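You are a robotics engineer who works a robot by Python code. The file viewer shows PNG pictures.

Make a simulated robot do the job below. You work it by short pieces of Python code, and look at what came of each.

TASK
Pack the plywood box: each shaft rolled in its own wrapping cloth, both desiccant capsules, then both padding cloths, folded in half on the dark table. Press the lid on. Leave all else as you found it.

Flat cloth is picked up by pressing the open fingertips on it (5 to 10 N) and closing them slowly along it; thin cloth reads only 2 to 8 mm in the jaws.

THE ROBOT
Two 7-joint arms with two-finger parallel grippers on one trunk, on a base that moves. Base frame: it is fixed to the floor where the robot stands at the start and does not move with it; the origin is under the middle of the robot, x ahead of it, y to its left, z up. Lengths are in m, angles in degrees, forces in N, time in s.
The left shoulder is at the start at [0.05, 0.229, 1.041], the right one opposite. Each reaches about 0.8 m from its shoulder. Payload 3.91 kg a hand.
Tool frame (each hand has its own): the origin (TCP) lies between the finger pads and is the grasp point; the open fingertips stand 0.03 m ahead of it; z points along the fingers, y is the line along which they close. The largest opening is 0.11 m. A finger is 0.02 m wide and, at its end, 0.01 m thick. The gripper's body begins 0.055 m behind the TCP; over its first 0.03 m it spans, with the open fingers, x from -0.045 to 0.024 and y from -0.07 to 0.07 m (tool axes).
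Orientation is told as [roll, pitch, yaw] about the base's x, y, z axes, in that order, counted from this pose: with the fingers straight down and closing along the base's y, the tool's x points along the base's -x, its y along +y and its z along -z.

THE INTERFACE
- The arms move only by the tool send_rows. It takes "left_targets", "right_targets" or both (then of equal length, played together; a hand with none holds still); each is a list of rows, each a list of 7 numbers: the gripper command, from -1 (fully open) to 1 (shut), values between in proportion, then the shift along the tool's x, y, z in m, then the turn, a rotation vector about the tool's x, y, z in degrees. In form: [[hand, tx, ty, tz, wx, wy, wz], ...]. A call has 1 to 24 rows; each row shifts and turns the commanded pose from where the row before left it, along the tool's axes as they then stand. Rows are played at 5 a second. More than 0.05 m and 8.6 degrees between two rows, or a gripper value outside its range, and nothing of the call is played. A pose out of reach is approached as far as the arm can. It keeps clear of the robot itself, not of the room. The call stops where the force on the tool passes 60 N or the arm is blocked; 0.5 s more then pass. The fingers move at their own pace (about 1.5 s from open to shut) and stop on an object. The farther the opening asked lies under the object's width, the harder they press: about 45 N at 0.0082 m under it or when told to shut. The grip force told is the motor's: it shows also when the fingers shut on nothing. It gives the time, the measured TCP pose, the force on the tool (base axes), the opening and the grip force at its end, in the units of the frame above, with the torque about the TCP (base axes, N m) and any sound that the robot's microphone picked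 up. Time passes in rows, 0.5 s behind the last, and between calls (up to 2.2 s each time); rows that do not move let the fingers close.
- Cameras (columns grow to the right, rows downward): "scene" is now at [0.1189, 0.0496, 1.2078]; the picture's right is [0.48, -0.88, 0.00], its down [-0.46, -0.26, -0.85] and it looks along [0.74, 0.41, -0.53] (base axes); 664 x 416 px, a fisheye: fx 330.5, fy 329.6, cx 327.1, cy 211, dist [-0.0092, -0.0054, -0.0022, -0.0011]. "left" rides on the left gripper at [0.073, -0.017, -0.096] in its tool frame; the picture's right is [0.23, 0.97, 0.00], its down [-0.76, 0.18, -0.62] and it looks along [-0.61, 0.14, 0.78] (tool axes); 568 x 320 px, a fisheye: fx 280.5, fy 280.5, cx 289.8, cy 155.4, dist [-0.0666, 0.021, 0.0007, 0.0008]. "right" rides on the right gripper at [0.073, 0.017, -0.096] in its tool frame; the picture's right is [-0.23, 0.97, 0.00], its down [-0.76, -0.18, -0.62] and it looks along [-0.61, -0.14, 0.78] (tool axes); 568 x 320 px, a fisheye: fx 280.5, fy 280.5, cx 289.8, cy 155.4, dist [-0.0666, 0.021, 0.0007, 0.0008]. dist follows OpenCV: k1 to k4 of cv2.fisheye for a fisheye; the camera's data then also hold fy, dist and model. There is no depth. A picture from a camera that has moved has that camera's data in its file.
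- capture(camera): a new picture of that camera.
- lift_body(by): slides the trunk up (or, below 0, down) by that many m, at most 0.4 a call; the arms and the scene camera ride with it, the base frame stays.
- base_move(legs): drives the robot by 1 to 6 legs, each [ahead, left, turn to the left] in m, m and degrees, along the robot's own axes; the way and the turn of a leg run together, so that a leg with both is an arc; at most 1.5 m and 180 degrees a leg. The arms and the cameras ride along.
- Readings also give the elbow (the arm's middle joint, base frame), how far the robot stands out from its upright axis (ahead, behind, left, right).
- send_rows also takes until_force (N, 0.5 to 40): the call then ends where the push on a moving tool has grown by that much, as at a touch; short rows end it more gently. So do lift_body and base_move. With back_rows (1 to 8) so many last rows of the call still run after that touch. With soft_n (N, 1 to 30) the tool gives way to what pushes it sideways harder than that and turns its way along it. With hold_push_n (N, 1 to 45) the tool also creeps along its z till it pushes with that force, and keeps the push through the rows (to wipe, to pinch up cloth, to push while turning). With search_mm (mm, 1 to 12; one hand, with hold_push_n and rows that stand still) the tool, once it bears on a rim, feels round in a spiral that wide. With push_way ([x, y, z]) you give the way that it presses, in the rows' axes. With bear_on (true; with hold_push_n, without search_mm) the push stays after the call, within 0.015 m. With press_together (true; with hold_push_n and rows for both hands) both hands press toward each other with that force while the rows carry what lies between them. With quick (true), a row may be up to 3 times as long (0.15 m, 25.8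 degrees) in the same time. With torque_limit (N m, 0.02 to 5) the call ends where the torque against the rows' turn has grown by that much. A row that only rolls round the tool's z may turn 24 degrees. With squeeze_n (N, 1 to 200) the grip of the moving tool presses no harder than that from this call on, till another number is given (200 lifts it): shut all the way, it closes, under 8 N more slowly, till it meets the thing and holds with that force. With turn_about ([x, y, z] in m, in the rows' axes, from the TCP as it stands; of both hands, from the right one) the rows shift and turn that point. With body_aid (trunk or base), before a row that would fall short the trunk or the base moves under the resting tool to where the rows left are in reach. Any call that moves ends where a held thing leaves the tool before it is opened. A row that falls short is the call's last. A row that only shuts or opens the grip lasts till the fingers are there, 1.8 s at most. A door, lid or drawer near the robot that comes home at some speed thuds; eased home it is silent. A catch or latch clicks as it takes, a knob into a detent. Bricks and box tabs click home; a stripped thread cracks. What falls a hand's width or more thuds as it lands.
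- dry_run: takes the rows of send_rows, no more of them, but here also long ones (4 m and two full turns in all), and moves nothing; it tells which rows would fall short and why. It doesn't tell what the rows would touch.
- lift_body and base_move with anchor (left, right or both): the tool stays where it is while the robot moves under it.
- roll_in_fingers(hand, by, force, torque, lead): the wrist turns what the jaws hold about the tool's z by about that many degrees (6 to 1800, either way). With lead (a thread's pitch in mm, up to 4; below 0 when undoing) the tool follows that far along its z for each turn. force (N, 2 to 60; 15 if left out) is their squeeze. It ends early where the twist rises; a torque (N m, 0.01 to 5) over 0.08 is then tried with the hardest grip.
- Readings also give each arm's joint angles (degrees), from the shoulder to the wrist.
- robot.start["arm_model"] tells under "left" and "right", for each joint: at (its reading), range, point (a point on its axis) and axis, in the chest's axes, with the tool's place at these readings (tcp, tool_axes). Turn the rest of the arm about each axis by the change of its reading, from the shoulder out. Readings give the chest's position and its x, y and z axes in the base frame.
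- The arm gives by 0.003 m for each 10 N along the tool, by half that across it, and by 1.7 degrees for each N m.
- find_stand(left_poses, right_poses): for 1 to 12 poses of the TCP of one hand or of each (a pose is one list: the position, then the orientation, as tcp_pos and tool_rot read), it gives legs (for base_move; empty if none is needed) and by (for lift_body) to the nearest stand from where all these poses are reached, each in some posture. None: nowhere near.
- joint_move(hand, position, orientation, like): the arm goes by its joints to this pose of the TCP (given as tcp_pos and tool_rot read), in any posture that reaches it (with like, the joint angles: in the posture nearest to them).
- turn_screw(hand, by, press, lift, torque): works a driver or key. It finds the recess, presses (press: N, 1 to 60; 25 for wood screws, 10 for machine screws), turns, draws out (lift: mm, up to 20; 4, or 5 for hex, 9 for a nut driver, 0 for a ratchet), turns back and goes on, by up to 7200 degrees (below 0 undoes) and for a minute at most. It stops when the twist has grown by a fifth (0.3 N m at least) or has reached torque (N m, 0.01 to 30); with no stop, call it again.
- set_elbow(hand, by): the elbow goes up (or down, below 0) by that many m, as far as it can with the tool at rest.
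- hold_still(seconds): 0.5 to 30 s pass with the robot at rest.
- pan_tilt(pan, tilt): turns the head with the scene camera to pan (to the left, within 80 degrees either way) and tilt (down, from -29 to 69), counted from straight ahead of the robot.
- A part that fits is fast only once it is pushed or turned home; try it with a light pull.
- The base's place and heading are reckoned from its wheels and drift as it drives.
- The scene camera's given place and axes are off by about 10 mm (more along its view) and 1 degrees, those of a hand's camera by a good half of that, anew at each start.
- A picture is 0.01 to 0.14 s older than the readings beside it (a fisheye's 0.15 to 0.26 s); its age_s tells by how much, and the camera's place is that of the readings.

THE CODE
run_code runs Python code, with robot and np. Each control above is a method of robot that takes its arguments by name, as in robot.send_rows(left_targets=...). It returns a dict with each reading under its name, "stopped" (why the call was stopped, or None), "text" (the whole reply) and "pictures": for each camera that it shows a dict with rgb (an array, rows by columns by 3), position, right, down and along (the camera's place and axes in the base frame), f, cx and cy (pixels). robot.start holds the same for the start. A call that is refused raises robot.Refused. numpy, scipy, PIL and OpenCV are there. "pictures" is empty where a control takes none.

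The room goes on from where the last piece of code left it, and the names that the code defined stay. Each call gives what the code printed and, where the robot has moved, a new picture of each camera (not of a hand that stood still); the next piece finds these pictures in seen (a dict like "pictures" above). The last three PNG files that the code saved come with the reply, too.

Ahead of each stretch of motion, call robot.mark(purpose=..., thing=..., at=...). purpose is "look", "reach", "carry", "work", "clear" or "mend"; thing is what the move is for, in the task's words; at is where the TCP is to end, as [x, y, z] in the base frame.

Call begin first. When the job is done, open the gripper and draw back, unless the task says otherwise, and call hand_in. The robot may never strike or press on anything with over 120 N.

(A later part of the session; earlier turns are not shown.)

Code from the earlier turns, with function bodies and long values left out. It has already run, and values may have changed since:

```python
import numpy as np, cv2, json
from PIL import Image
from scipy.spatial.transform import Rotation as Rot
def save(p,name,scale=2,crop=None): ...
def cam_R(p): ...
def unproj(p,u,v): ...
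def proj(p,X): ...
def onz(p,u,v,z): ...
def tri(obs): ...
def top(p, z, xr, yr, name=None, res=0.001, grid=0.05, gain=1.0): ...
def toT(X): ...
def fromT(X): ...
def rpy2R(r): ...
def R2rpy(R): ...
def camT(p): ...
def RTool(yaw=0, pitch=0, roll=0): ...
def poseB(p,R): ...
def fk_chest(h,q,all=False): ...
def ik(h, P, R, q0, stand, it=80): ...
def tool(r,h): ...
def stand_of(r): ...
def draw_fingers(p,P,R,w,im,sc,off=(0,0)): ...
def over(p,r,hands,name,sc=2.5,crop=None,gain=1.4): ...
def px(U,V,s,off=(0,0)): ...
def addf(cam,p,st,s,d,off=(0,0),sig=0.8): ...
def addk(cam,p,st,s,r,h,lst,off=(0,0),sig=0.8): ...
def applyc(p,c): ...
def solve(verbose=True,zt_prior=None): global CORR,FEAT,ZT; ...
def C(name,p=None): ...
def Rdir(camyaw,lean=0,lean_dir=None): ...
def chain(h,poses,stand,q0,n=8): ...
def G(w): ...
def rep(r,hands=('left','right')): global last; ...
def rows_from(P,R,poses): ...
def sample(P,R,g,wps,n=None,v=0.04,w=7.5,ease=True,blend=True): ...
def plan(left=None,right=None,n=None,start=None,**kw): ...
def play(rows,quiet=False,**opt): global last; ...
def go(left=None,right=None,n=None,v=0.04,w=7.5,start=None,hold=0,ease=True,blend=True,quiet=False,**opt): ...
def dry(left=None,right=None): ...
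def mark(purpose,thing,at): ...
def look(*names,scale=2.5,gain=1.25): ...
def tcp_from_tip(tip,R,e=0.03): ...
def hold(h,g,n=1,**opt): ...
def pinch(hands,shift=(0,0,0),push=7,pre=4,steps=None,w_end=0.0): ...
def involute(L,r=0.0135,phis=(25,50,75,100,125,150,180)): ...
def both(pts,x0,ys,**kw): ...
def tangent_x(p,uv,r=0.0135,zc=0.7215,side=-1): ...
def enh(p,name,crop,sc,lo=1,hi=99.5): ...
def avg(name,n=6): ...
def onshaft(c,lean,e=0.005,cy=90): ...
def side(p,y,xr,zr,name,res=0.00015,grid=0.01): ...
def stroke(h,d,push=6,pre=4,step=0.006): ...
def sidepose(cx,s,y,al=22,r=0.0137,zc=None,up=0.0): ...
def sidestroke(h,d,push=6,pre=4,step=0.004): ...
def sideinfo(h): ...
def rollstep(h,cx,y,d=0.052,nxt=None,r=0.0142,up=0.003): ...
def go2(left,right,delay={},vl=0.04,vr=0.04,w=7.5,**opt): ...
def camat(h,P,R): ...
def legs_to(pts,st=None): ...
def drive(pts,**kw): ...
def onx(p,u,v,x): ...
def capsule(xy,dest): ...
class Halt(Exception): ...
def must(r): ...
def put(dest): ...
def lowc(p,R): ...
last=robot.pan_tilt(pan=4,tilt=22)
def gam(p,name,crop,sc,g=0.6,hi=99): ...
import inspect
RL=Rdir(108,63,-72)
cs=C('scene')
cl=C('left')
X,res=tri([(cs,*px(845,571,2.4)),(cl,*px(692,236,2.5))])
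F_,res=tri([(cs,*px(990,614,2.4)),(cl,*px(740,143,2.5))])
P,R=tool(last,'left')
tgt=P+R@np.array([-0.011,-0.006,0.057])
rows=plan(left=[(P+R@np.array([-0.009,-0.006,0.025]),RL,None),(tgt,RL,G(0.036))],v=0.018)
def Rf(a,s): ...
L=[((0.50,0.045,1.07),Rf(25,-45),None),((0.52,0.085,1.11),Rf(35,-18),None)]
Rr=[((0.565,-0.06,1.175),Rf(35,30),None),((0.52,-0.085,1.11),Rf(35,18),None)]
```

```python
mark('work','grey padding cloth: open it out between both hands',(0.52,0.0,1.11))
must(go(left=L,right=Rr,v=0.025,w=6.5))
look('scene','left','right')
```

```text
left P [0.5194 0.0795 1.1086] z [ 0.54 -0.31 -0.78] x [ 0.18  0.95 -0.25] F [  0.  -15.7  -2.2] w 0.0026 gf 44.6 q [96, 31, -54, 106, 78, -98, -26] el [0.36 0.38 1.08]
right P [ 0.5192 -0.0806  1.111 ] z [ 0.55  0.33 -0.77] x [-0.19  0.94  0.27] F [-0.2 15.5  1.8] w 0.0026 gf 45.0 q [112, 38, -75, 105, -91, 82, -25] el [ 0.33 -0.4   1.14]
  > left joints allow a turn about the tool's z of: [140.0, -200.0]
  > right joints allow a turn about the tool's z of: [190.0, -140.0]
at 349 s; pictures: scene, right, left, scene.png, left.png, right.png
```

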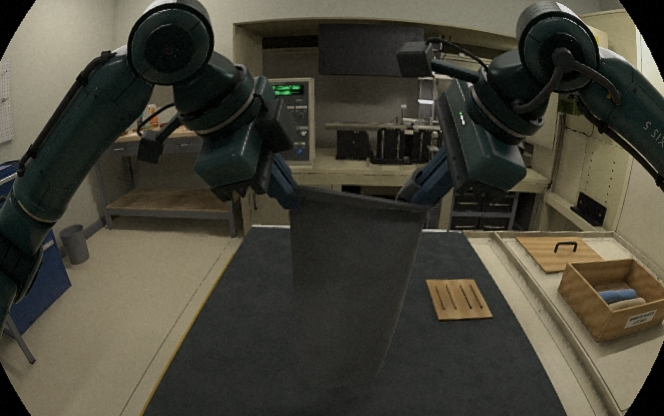

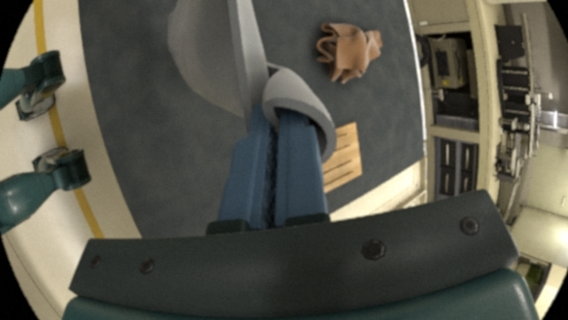

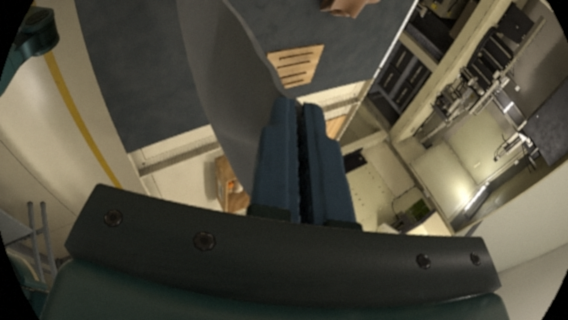

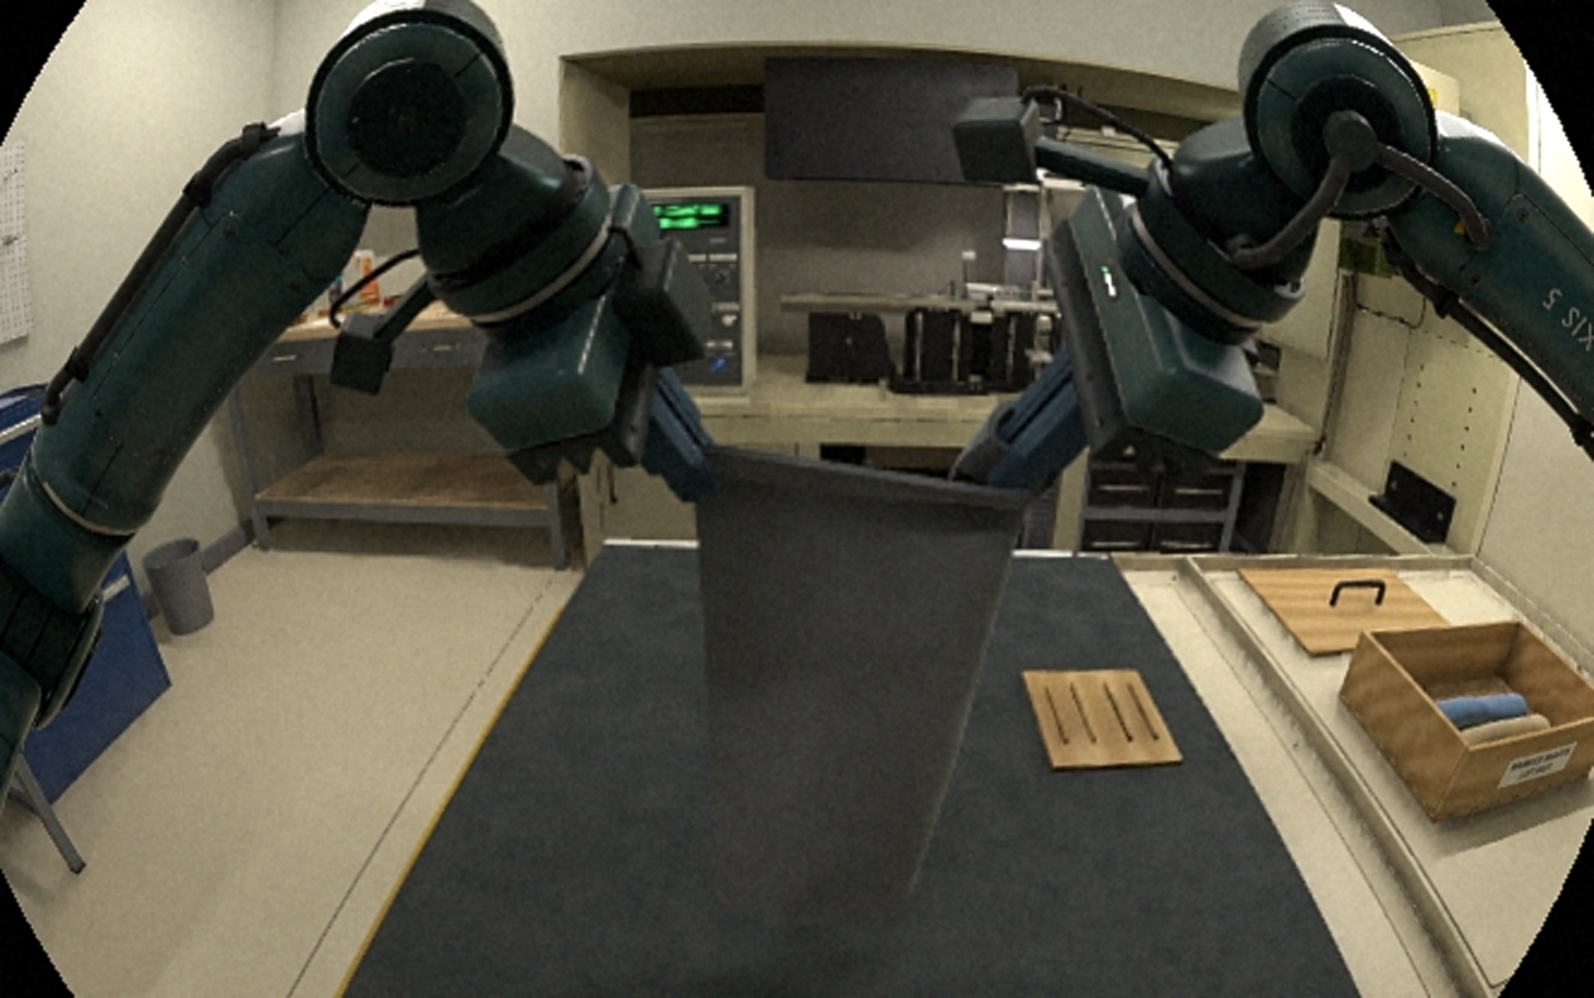

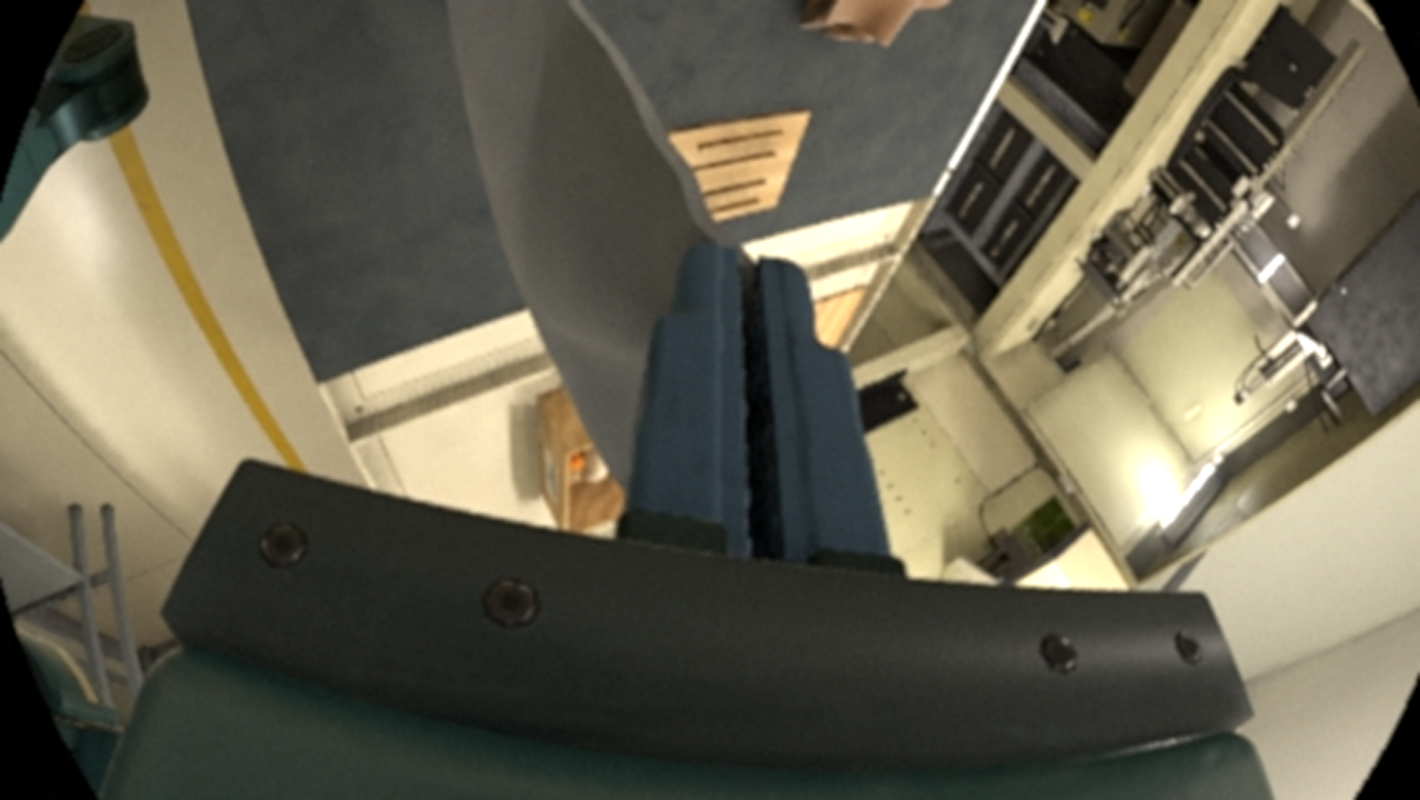

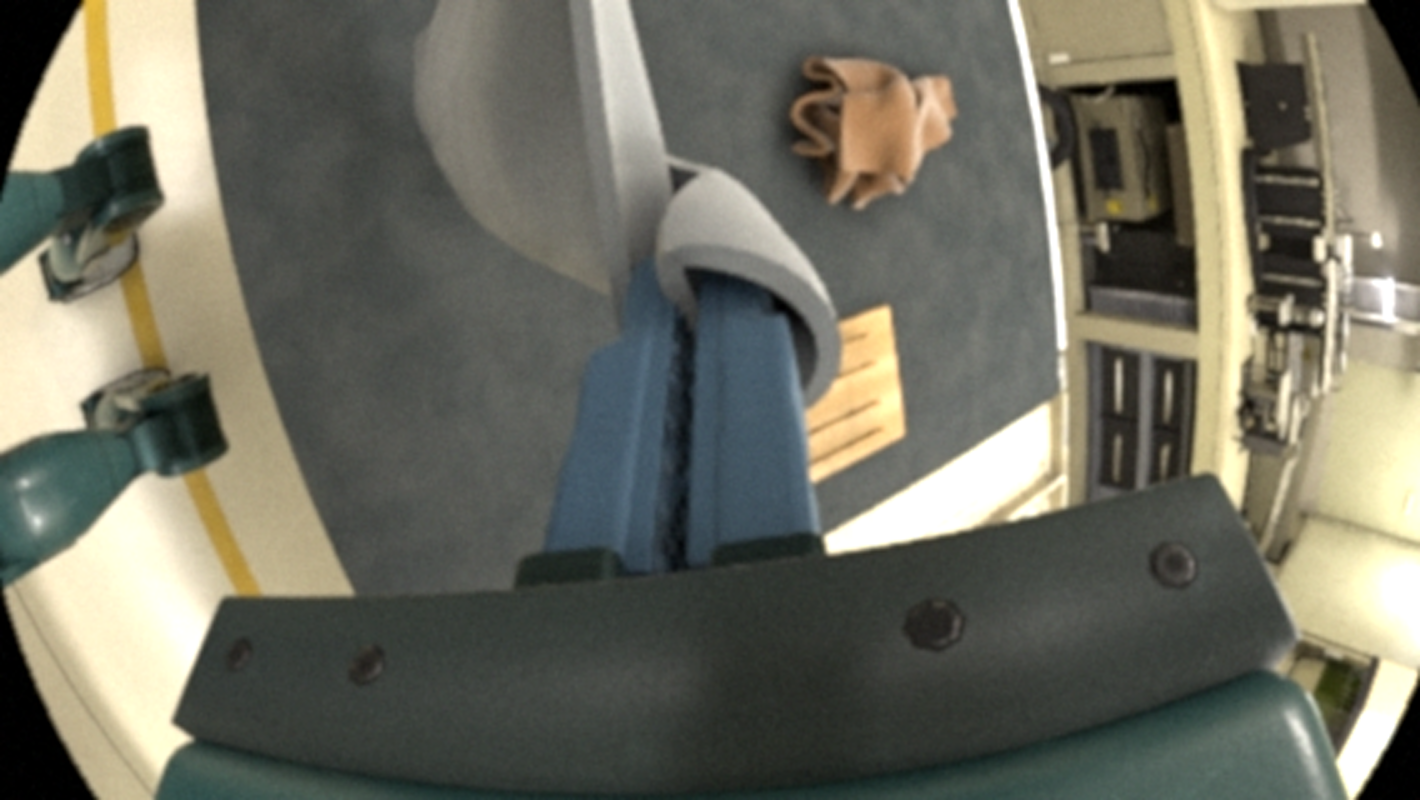

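```python
def rz(R,a): return R@Rot.from_euler('z',a,degrees=True).as_matrix()
R0r=Rf(35,18)
L=[((0.52,0.074,1.11),None,None),((0.52,0.08,1.11),None,None),((0.52,0.088,1.11),Rf(35,-18),None)]
Rr=[((0.52,-0.074,1.11),rz(R0r,20),None),((0.52,-0.08,1.11),rz(R0r,100),None),((0.52,-0.088,1.11),rz(R0r,180),None)]
t=dry(left=L,right=Rr)
if 'every row' in t:
    mark('mend','grey padding cloth: unwind its corner from the fingers',(0.52,-0.088,1.11))
    # pure rolls may be long; shifts are folded into the first and last rows
    P,R=tool(last,'right'); Pl,Rl=tool(last,'left')
    rr=rows_from(P,R,[(np.array([0.52,-0.074,1.11]),R0r,1.0)])
    rl=rows_from(Pl,Rl,[(np.array([0.52,0.074,1.11]),Rf(35,-18),1.0)])
    rolls=[8,16,22,22,22,22,22,22,16,8]
    rr+=[[1.0,0,0,0,0,0,a] for a in rolls]
    ys=np.r_[0.074,0.074,0.074,np.linspace(0.076,0.098,7)]
    rl+=rows_from(np.array([0.52,0.074,1.11]),Rf(35,-18),[(np.array([0.52,y,1.11]),Rf(35,-18),1.0) for y in ys])
    print(len(rr),len(rl),sum(rolls))
    must(play({'left':rl,'right':rr}))
    look('scene','left','right')
```

```text
DRY: every row is in reach
11 11 180
left P [0.5204 0.1036 1.1108] z [ 0.55 -0.3  -0.78] x [ 0.17  0.95 -0.25] F [ 0.1 -0.2 -0.1] w 0.0026 gf 44.8 q [95, 35, -53, 106, 79, -98, -28] el [0.35 0.39 1.08]
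right P [ 0.521  -0.0788  1.1089] z [ 0.55  0.29 -0.79] x [ 0.16 -0.96 -0.24] F [-0.2  0.1  0.1] w 0.0026 gf 44.9 q [112, 36, -75, 104, -92, 84, 156] el [ 0.33 -0.4   1.14]
  > left joints allow a turn about the tool's z of: [140.0, -200.0]
  > right joints allow a turn about the tool's z of: [10.0, -320.0]
at 355 s; pictures: scene, right, left, scene.png, left.png, right.png
```

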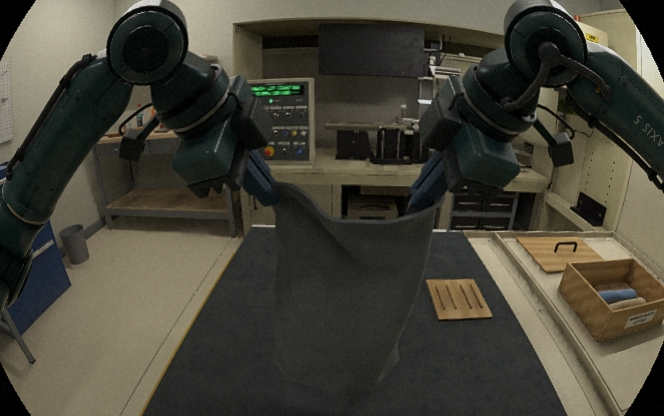

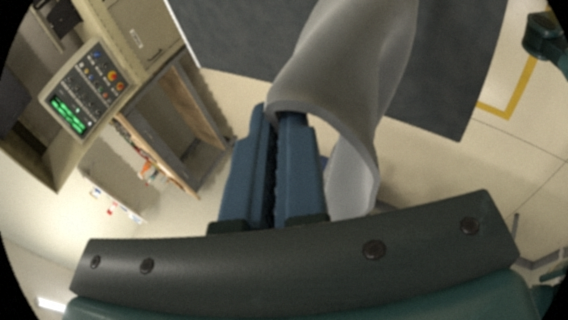

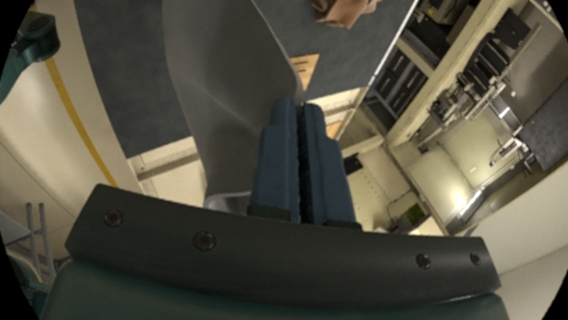

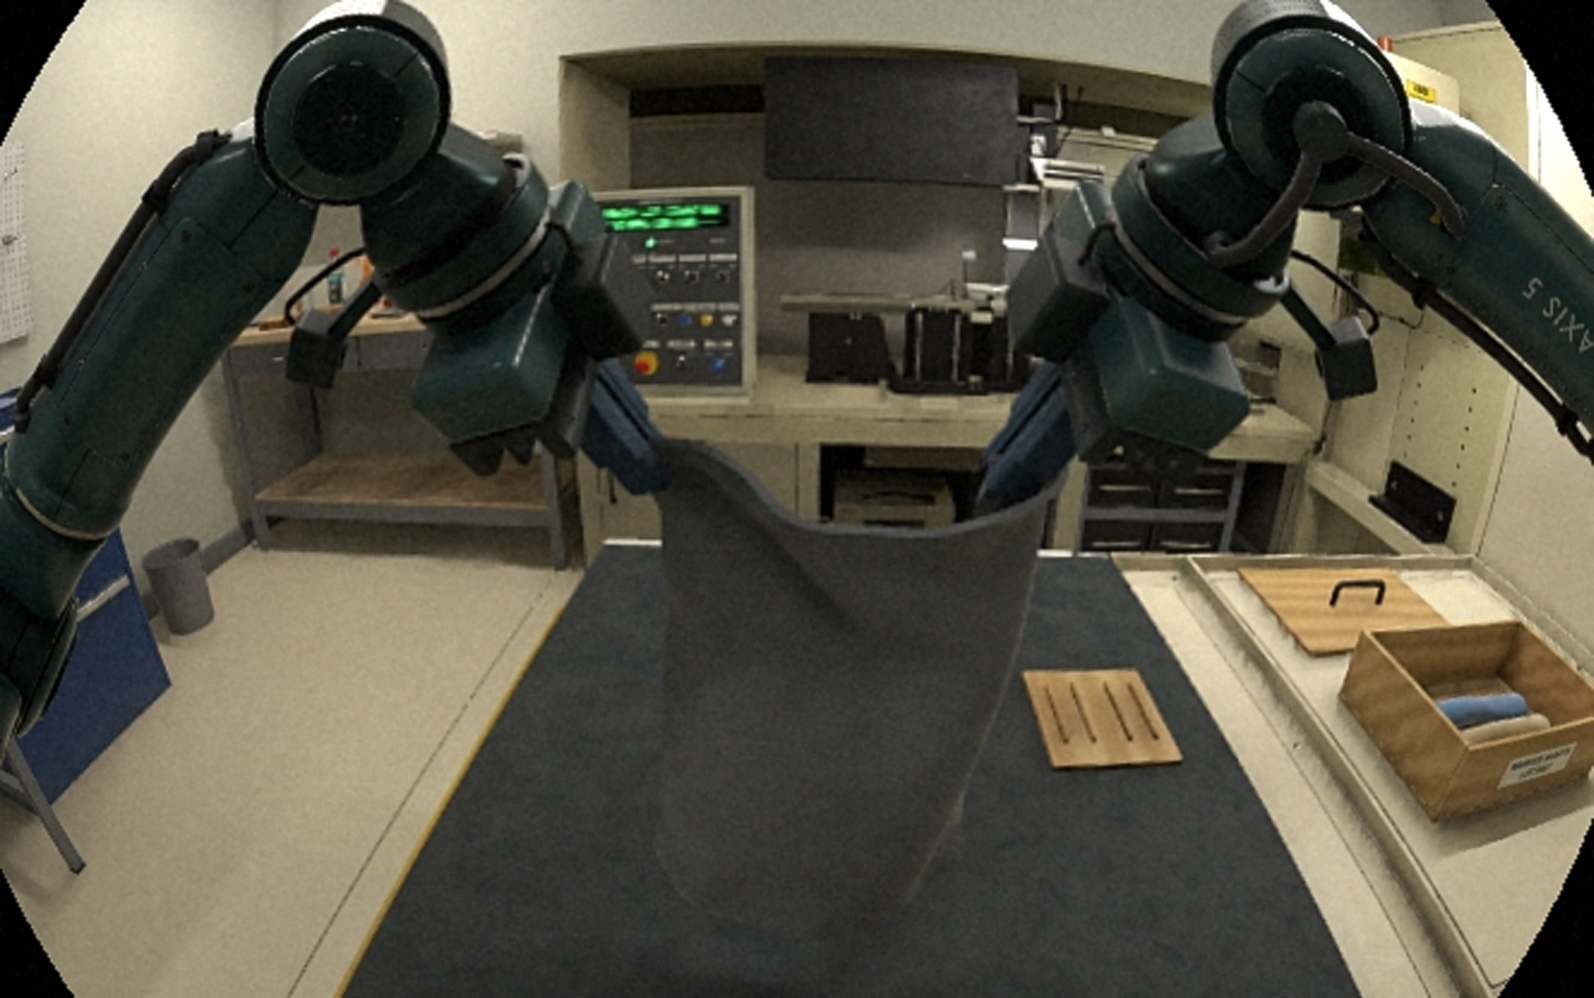

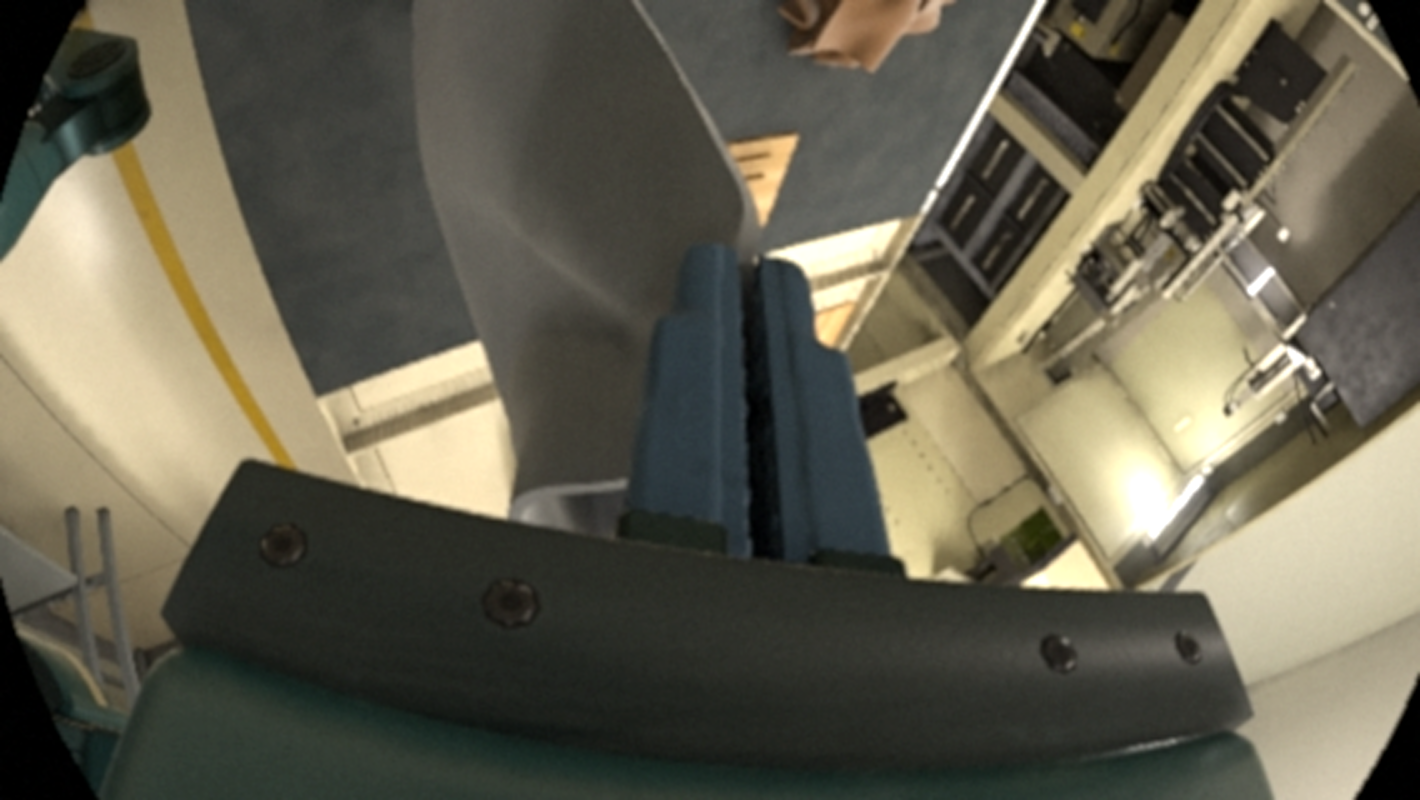

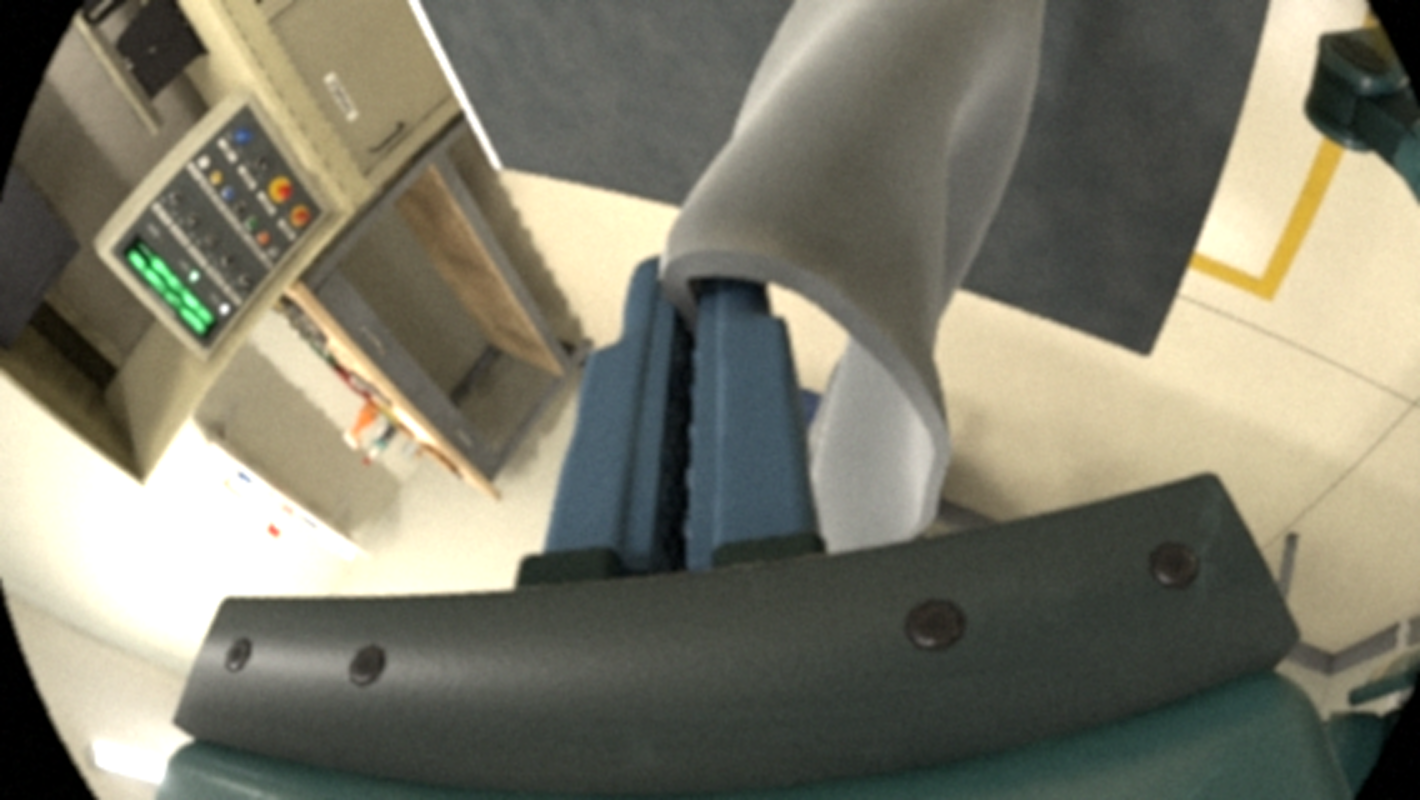

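```python
mark('look','grey padding cloth',(0.52,0.0,1.11))
last=robot.pan_tilt(pan=0,tilt=38)
ps=avg('scene',8); pl=avg('left',4); pr=avg('right',4)
im=ps['rgb'][90:330,220:450].astype(float); im=np.clip((im-20)/(75-20),0,1)*255
Image.fromarray(cv2.resize(im.astype(np.uint8),None,fx=4,fy=4,interpolation=cv2.INTER_CUBIC)).save('s.png')
```

```text
at 356 s; pictures: scene, s.png
```

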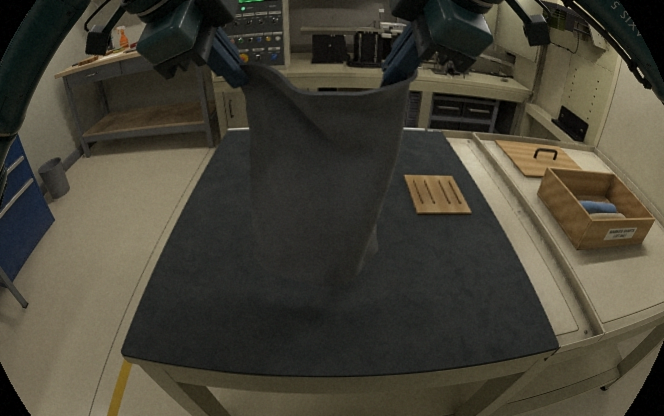

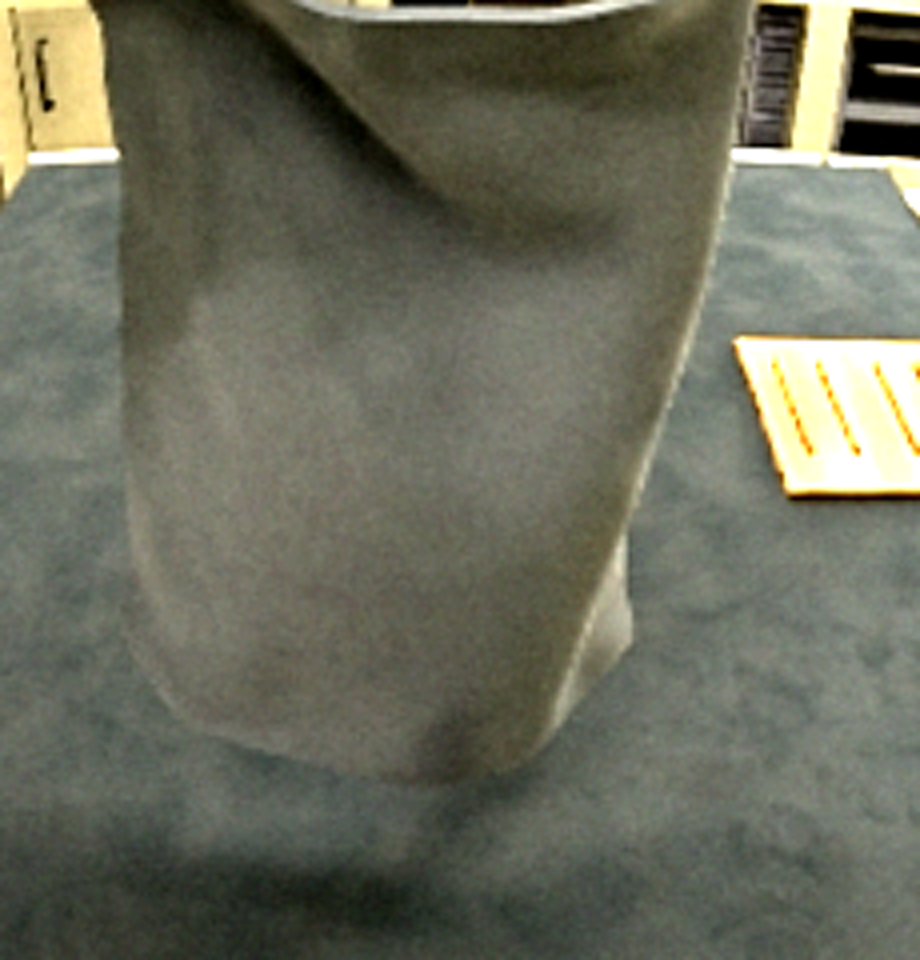

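```python
RLf=Rf(22,-10); RRf=rz(Rf(22,10),180)
L=[((0.52,0.106,1.11),RLf,None)]; Rr=[((0.52,-0.088,1.11),RRf,None)]
t=dry(left=L+[((0.52,0.12,1.11),None,None)],right=Rr+[((0.52,-0.10,1.11),None,None)])
if 'every row' in t:
    mark('work','grey padding cloth: draw its edge taut',(0.52,0.0,1.11))
    r=go(left=L+[((0.52,0.118,1.11),None,None)],right=Rr+[((0.52,-0.10,1.11),None,None)],v=0.005,w=4,ease=False,until_force=2.5)
    ps=avg('scene',8); look('left','right')
    im=ps['rgb'][40:330,200:470].astype(float); im=np.clip((im-20)/(80-20),0,1)*255
    Image.fromarray(cv2.resize(im.astype(np.uint8),None,fx=4,fy=4,interpolation=cv2.INTER_CUBIC)).save('s.png')
```

```text
DRY: every row is in reach
STOPPED: stopped in row 7 (right hand): the force on the tool changed by as much as was asked; the commanded pose now lies on the row's line, as far along as the tool got
left P [0.5199 0.1139 1.1104] z [ 0.37 -0.18 -0.91] x [ 0.07  0.98 -0.17] F [ 0.  -1.7 -0.5] w 0.0026 gf 45.3 q [107, 33, -66, 95, 92, -103, -28] el [0.35 0.38 1.12]
right P [ 0.5204 -0.0963  1.1101] z [ 0.37  0.18 -0.91] x [ 0.07 -0.98 -0.17] F [-0.2  1.4 -0.6] w 0.0026 gf 45.2 q [114, 32, -76, 94, -82, 95, 153] el [ 0.34 -0.38  1.15]
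  > left joints allow a turn about the tool's z of: [140.0, -200.0]
  > right joints allow a turn about the tool's z of: [20.0, -320.0]
  > stopped in row 7 (right hand): the force on the tool changed by as much as was asked; the commanded pose now lies on the row's line, as far along as the tool got
at 360 s; pictures: scene, right, left, left.png, right.png, s.png
```

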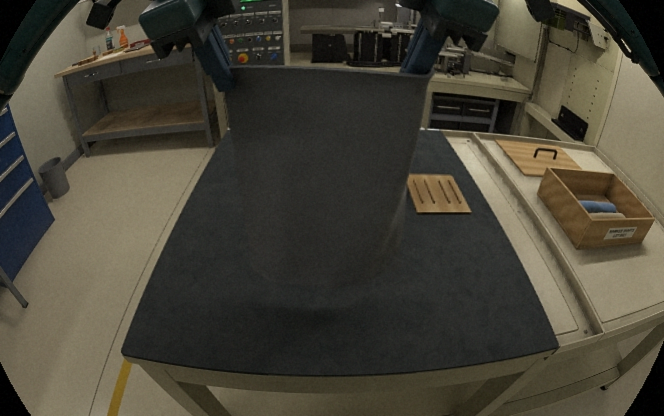

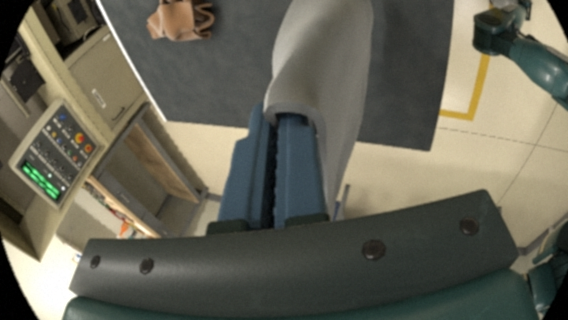

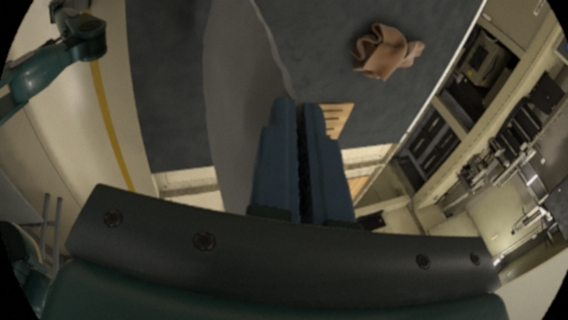

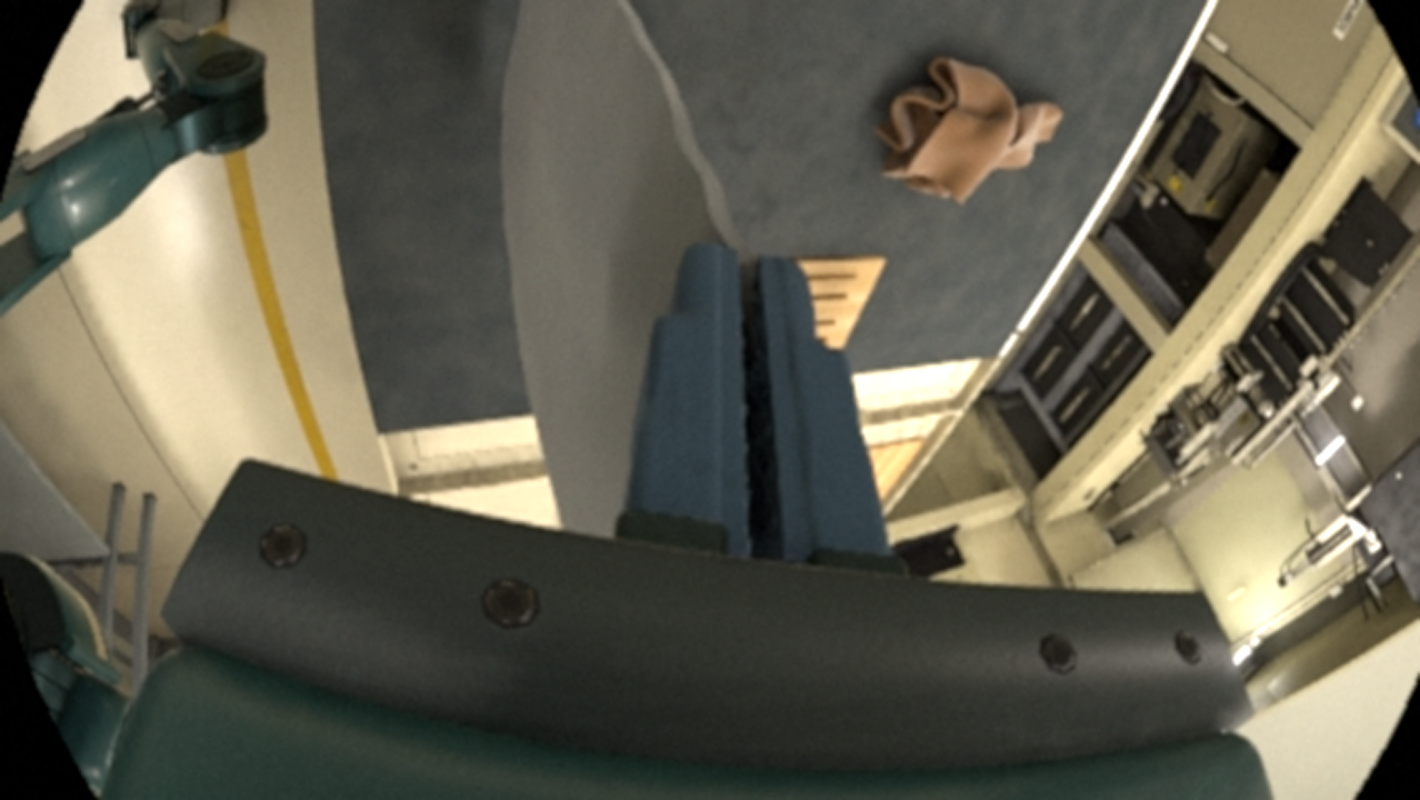

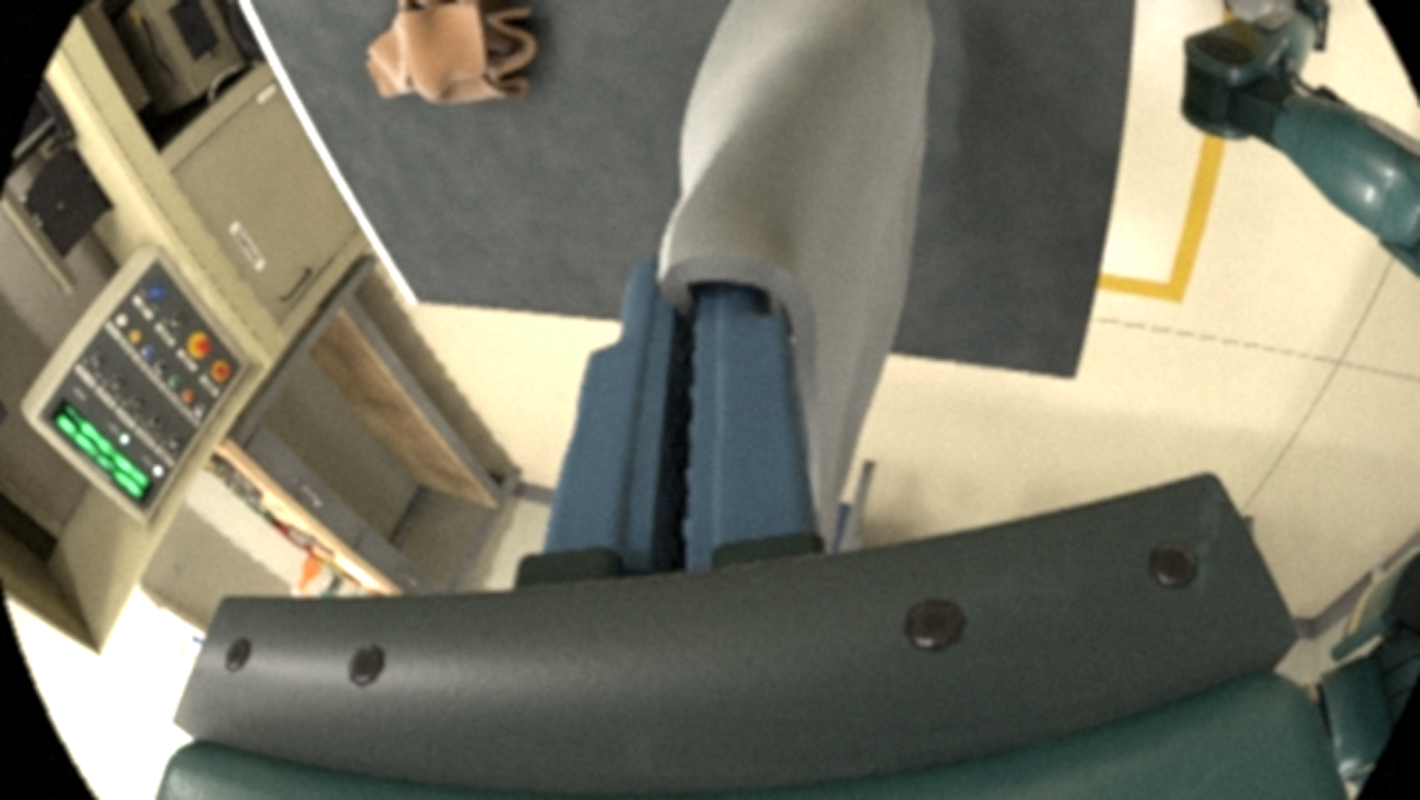

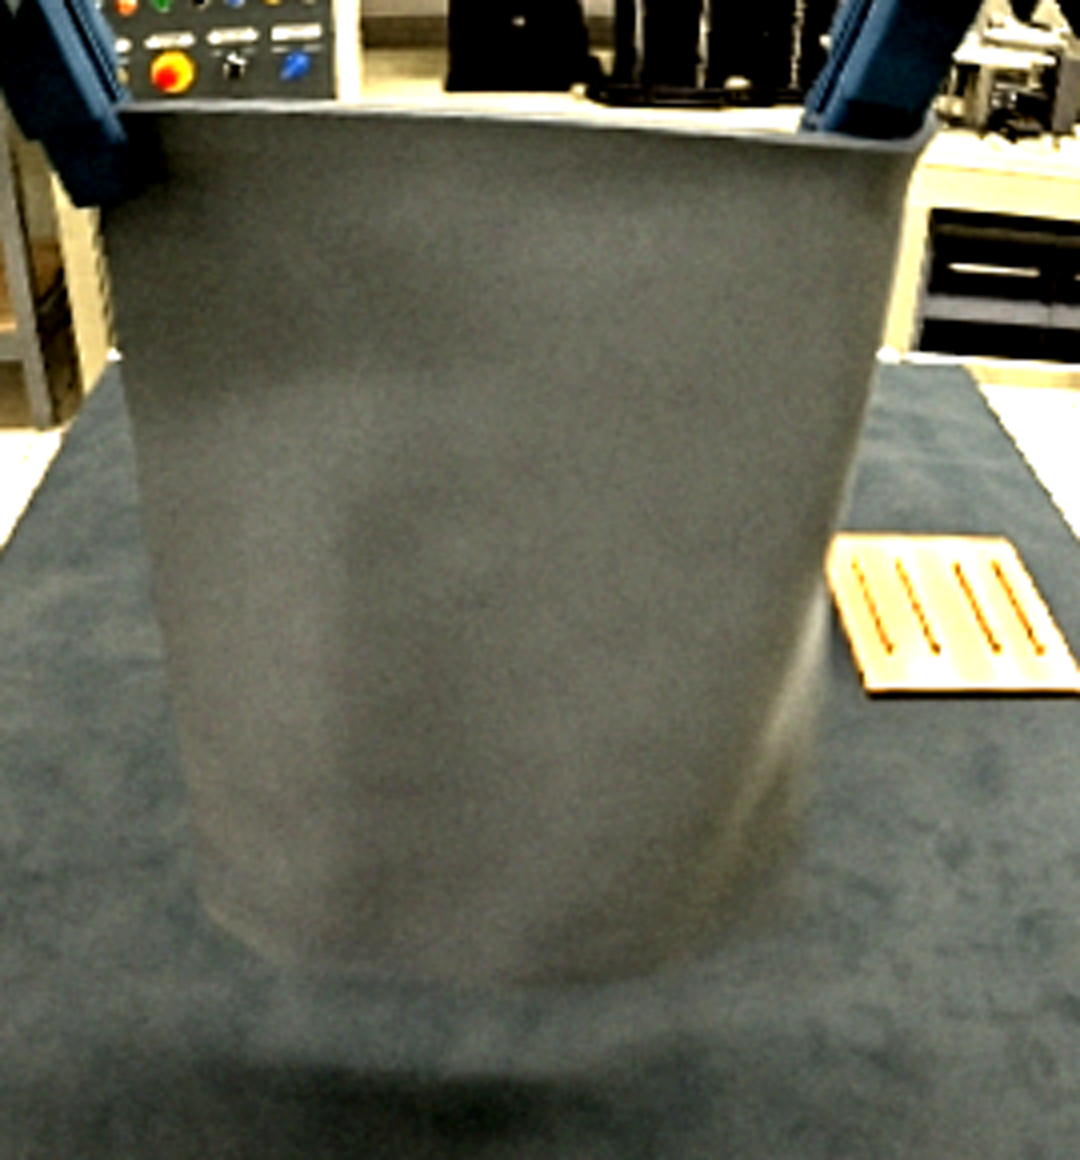

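```python
cs=C('scene'); cl=C('left'); cr=C('right')
for nm,(U,V) in dict(bl=(205,905),bm=(510,982),br=(800,890),tl=(125,105),tr=(915,148)).items():
    print(nm,[onx(cs,*px(U,V,4,(200,40)),x).round(3) for x in (0.49,0.52,0.55)])
# silhouette of the bulge in the hand cameras
for nm,c,(U,V) in (('L bulge',cl,(503,130)),('L top',cl,(520,5)),('L edge',cl,(622,3)),('R bulge',cr,(932,40)),('R edge',cr,(725,5))):
    print(nm,[onz(c,*px(U,V,2.5),z).round(3) for z in (0.95,0.88,0.8)])
```

```text
bl [array([0.49 , 0.107, 0.832]), array([0.52 , 0.117, 0.8  ]), array([0.55 , 0.127, 0.767])]
bm [array([ 0.49 , -0.003,  0.79 ]), array([ 0.52 , -0.003,  0.753]), array([ 0.55 , -0.003,  0.717])]
br [array([ 0.49 , -0.106,  0.838]), array([ 0.52 , -0.116,  0.806]), array([ 0.55 , -0.126,  0.774])]
tl [array([0.49 , 0.091, 1.111]), array([0.52 , 0.099, 1.105]), array([0.55 , 0.108, 1.098])]
tr [array([ 0.49 , -0.103,  1.1  ]), array([ 0.52 , -0.113,  1.092]), array([ 0.55 , -0.122,  1.085])]
L bulge [array([0.496, 0.073, 0.95 ]), array([0.502, 0.034, 0.88 ]), array([ 0.51 , -0.011,  0.8  ])]
L top [array([0.498, 0.123, 0.95 ]), array([0.506, 0.099, 0.88 ]), array([0.514, 0.072, 0.8  ])]
L edge [array([0.533, 0.124, 0.95 ]), array([0.551, 0.101, 0.88 ]), array([0.572, 0.074, 0.8  ])]
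R bulge [array([ 0.498, -0.09 ,  0.95 ]), array([ 0.506, -0.061,  0.88 ]), array([ 0.515, -0.028,  0.8  ])]
R edge [array([ 0.57 , -0.106,  0.95 ]), array([ 0.6  , -0.082,  0.88 ]), array([ 0.634, -0.054,  0.8  ])]
at 360 s; pictures: none, as the robot has not moved
```

```python
yl,yr=0.1125,-0.096
def both(pts,sp=10,roll=180,yl_=None,yr_=None):
    L=[((x,yl if yl_ is None else yl_,z),Rf(a,-sp),None) for x,z,a in pts]
    Rr=[((x,yr if yr_ is None else yr_,z),rz(Rf(a,sp),roll),None) for x,z,a in pts]
    return L,Rr
A=[(0.44,1.08,33)]
B=[(0.462,1.055,31),(0.53,1.015,24),(0.635,0.895,8)]
Cc=[(0.58,0.86,18),(0.51,0.80,32),(0.455,0.745,40)]
L,Rr=both(A+B+Cc); t=dry(left=L,right=Rr)
st=stand_of(last)
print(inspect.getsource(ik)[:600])
```

```text
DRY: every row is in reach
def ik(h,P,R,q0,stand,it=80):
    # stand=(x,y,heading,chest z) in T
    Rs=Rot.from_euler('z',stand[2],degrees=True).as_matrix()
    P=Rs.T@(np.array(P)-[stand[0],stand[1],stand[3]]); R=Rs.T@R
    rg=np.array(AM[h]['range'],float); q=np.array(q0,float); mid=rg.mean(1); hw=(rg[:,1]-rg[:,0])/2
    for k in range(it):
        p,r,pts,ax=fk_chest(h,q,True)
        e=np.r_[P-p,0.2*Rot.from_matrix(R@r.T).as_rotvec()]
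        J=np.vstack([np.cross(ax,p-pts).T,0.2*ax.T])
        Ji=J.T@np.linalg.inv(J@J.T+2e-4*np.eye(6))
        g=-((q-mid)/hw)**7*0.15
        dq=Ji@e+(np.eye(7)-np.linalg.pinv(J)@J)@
at 360 s; pictures: scene
```

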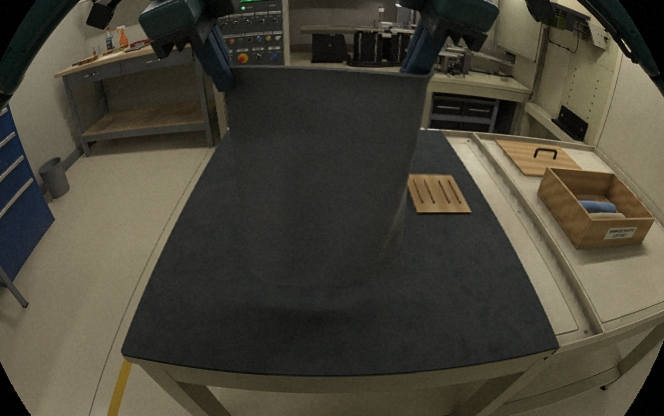

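```python
def dark(p,name,crop,sc,a=20,b=85):
    im=p['rgb'][crop[1]:crop[3],crop[0]:crop[2]].astype(float); im=np.clip((im-a)/(b-a),0,1)*255
    Image.fromarray(cv2.resize(im.astype(np.uint8),None,fx=sc,fy=sc,interpolation=cv2.INTER_CUBIC)).save(name)
mark('work','grey padding cloth: lay its lower half on the dark table',(0.635,0.0,0.895))
L,Rr=both(A); must(go(left=L,right=Rr,v=0.014,quiet=True))
L,Rr=both(B); must(go(left=L,right=Rr,v=0.022))
ps=avg('scene',8); look('left','right')
dark(ps,'s.png',(200,130,470,390),4)
```

```text
left P [0.6354 0.1128 0.8948] z [ 0.14 -0.17 -0.97] x [ 0.03  0.98 -0.17] F [ 0.3 -1.5  0. ] w 0.0026 gf 45.1 q [87, 24, -76, 69, 84, -88, -47] el [0.38 0.34 1.02]
right P [ 0.6349 -0.0969  0.895 ] z [ 0.15  0.17 -0.97] x [ 0.03 -0.99 -0.17] F [-0.1  1.6 -0.2] w 0.0026 gf 45.1 q [93, 22, -86, 68, -88, 82, 135] el [ 0.38 -0.33  1.05]
  > left joints allow a turn about the tool's z of: [120.0, -220.0]
  > right joints allow a turn about the tool's z of: [30.0, -300.0]
at 366 s; pictures: scene, right, left, left.png, right.png, s.png
```

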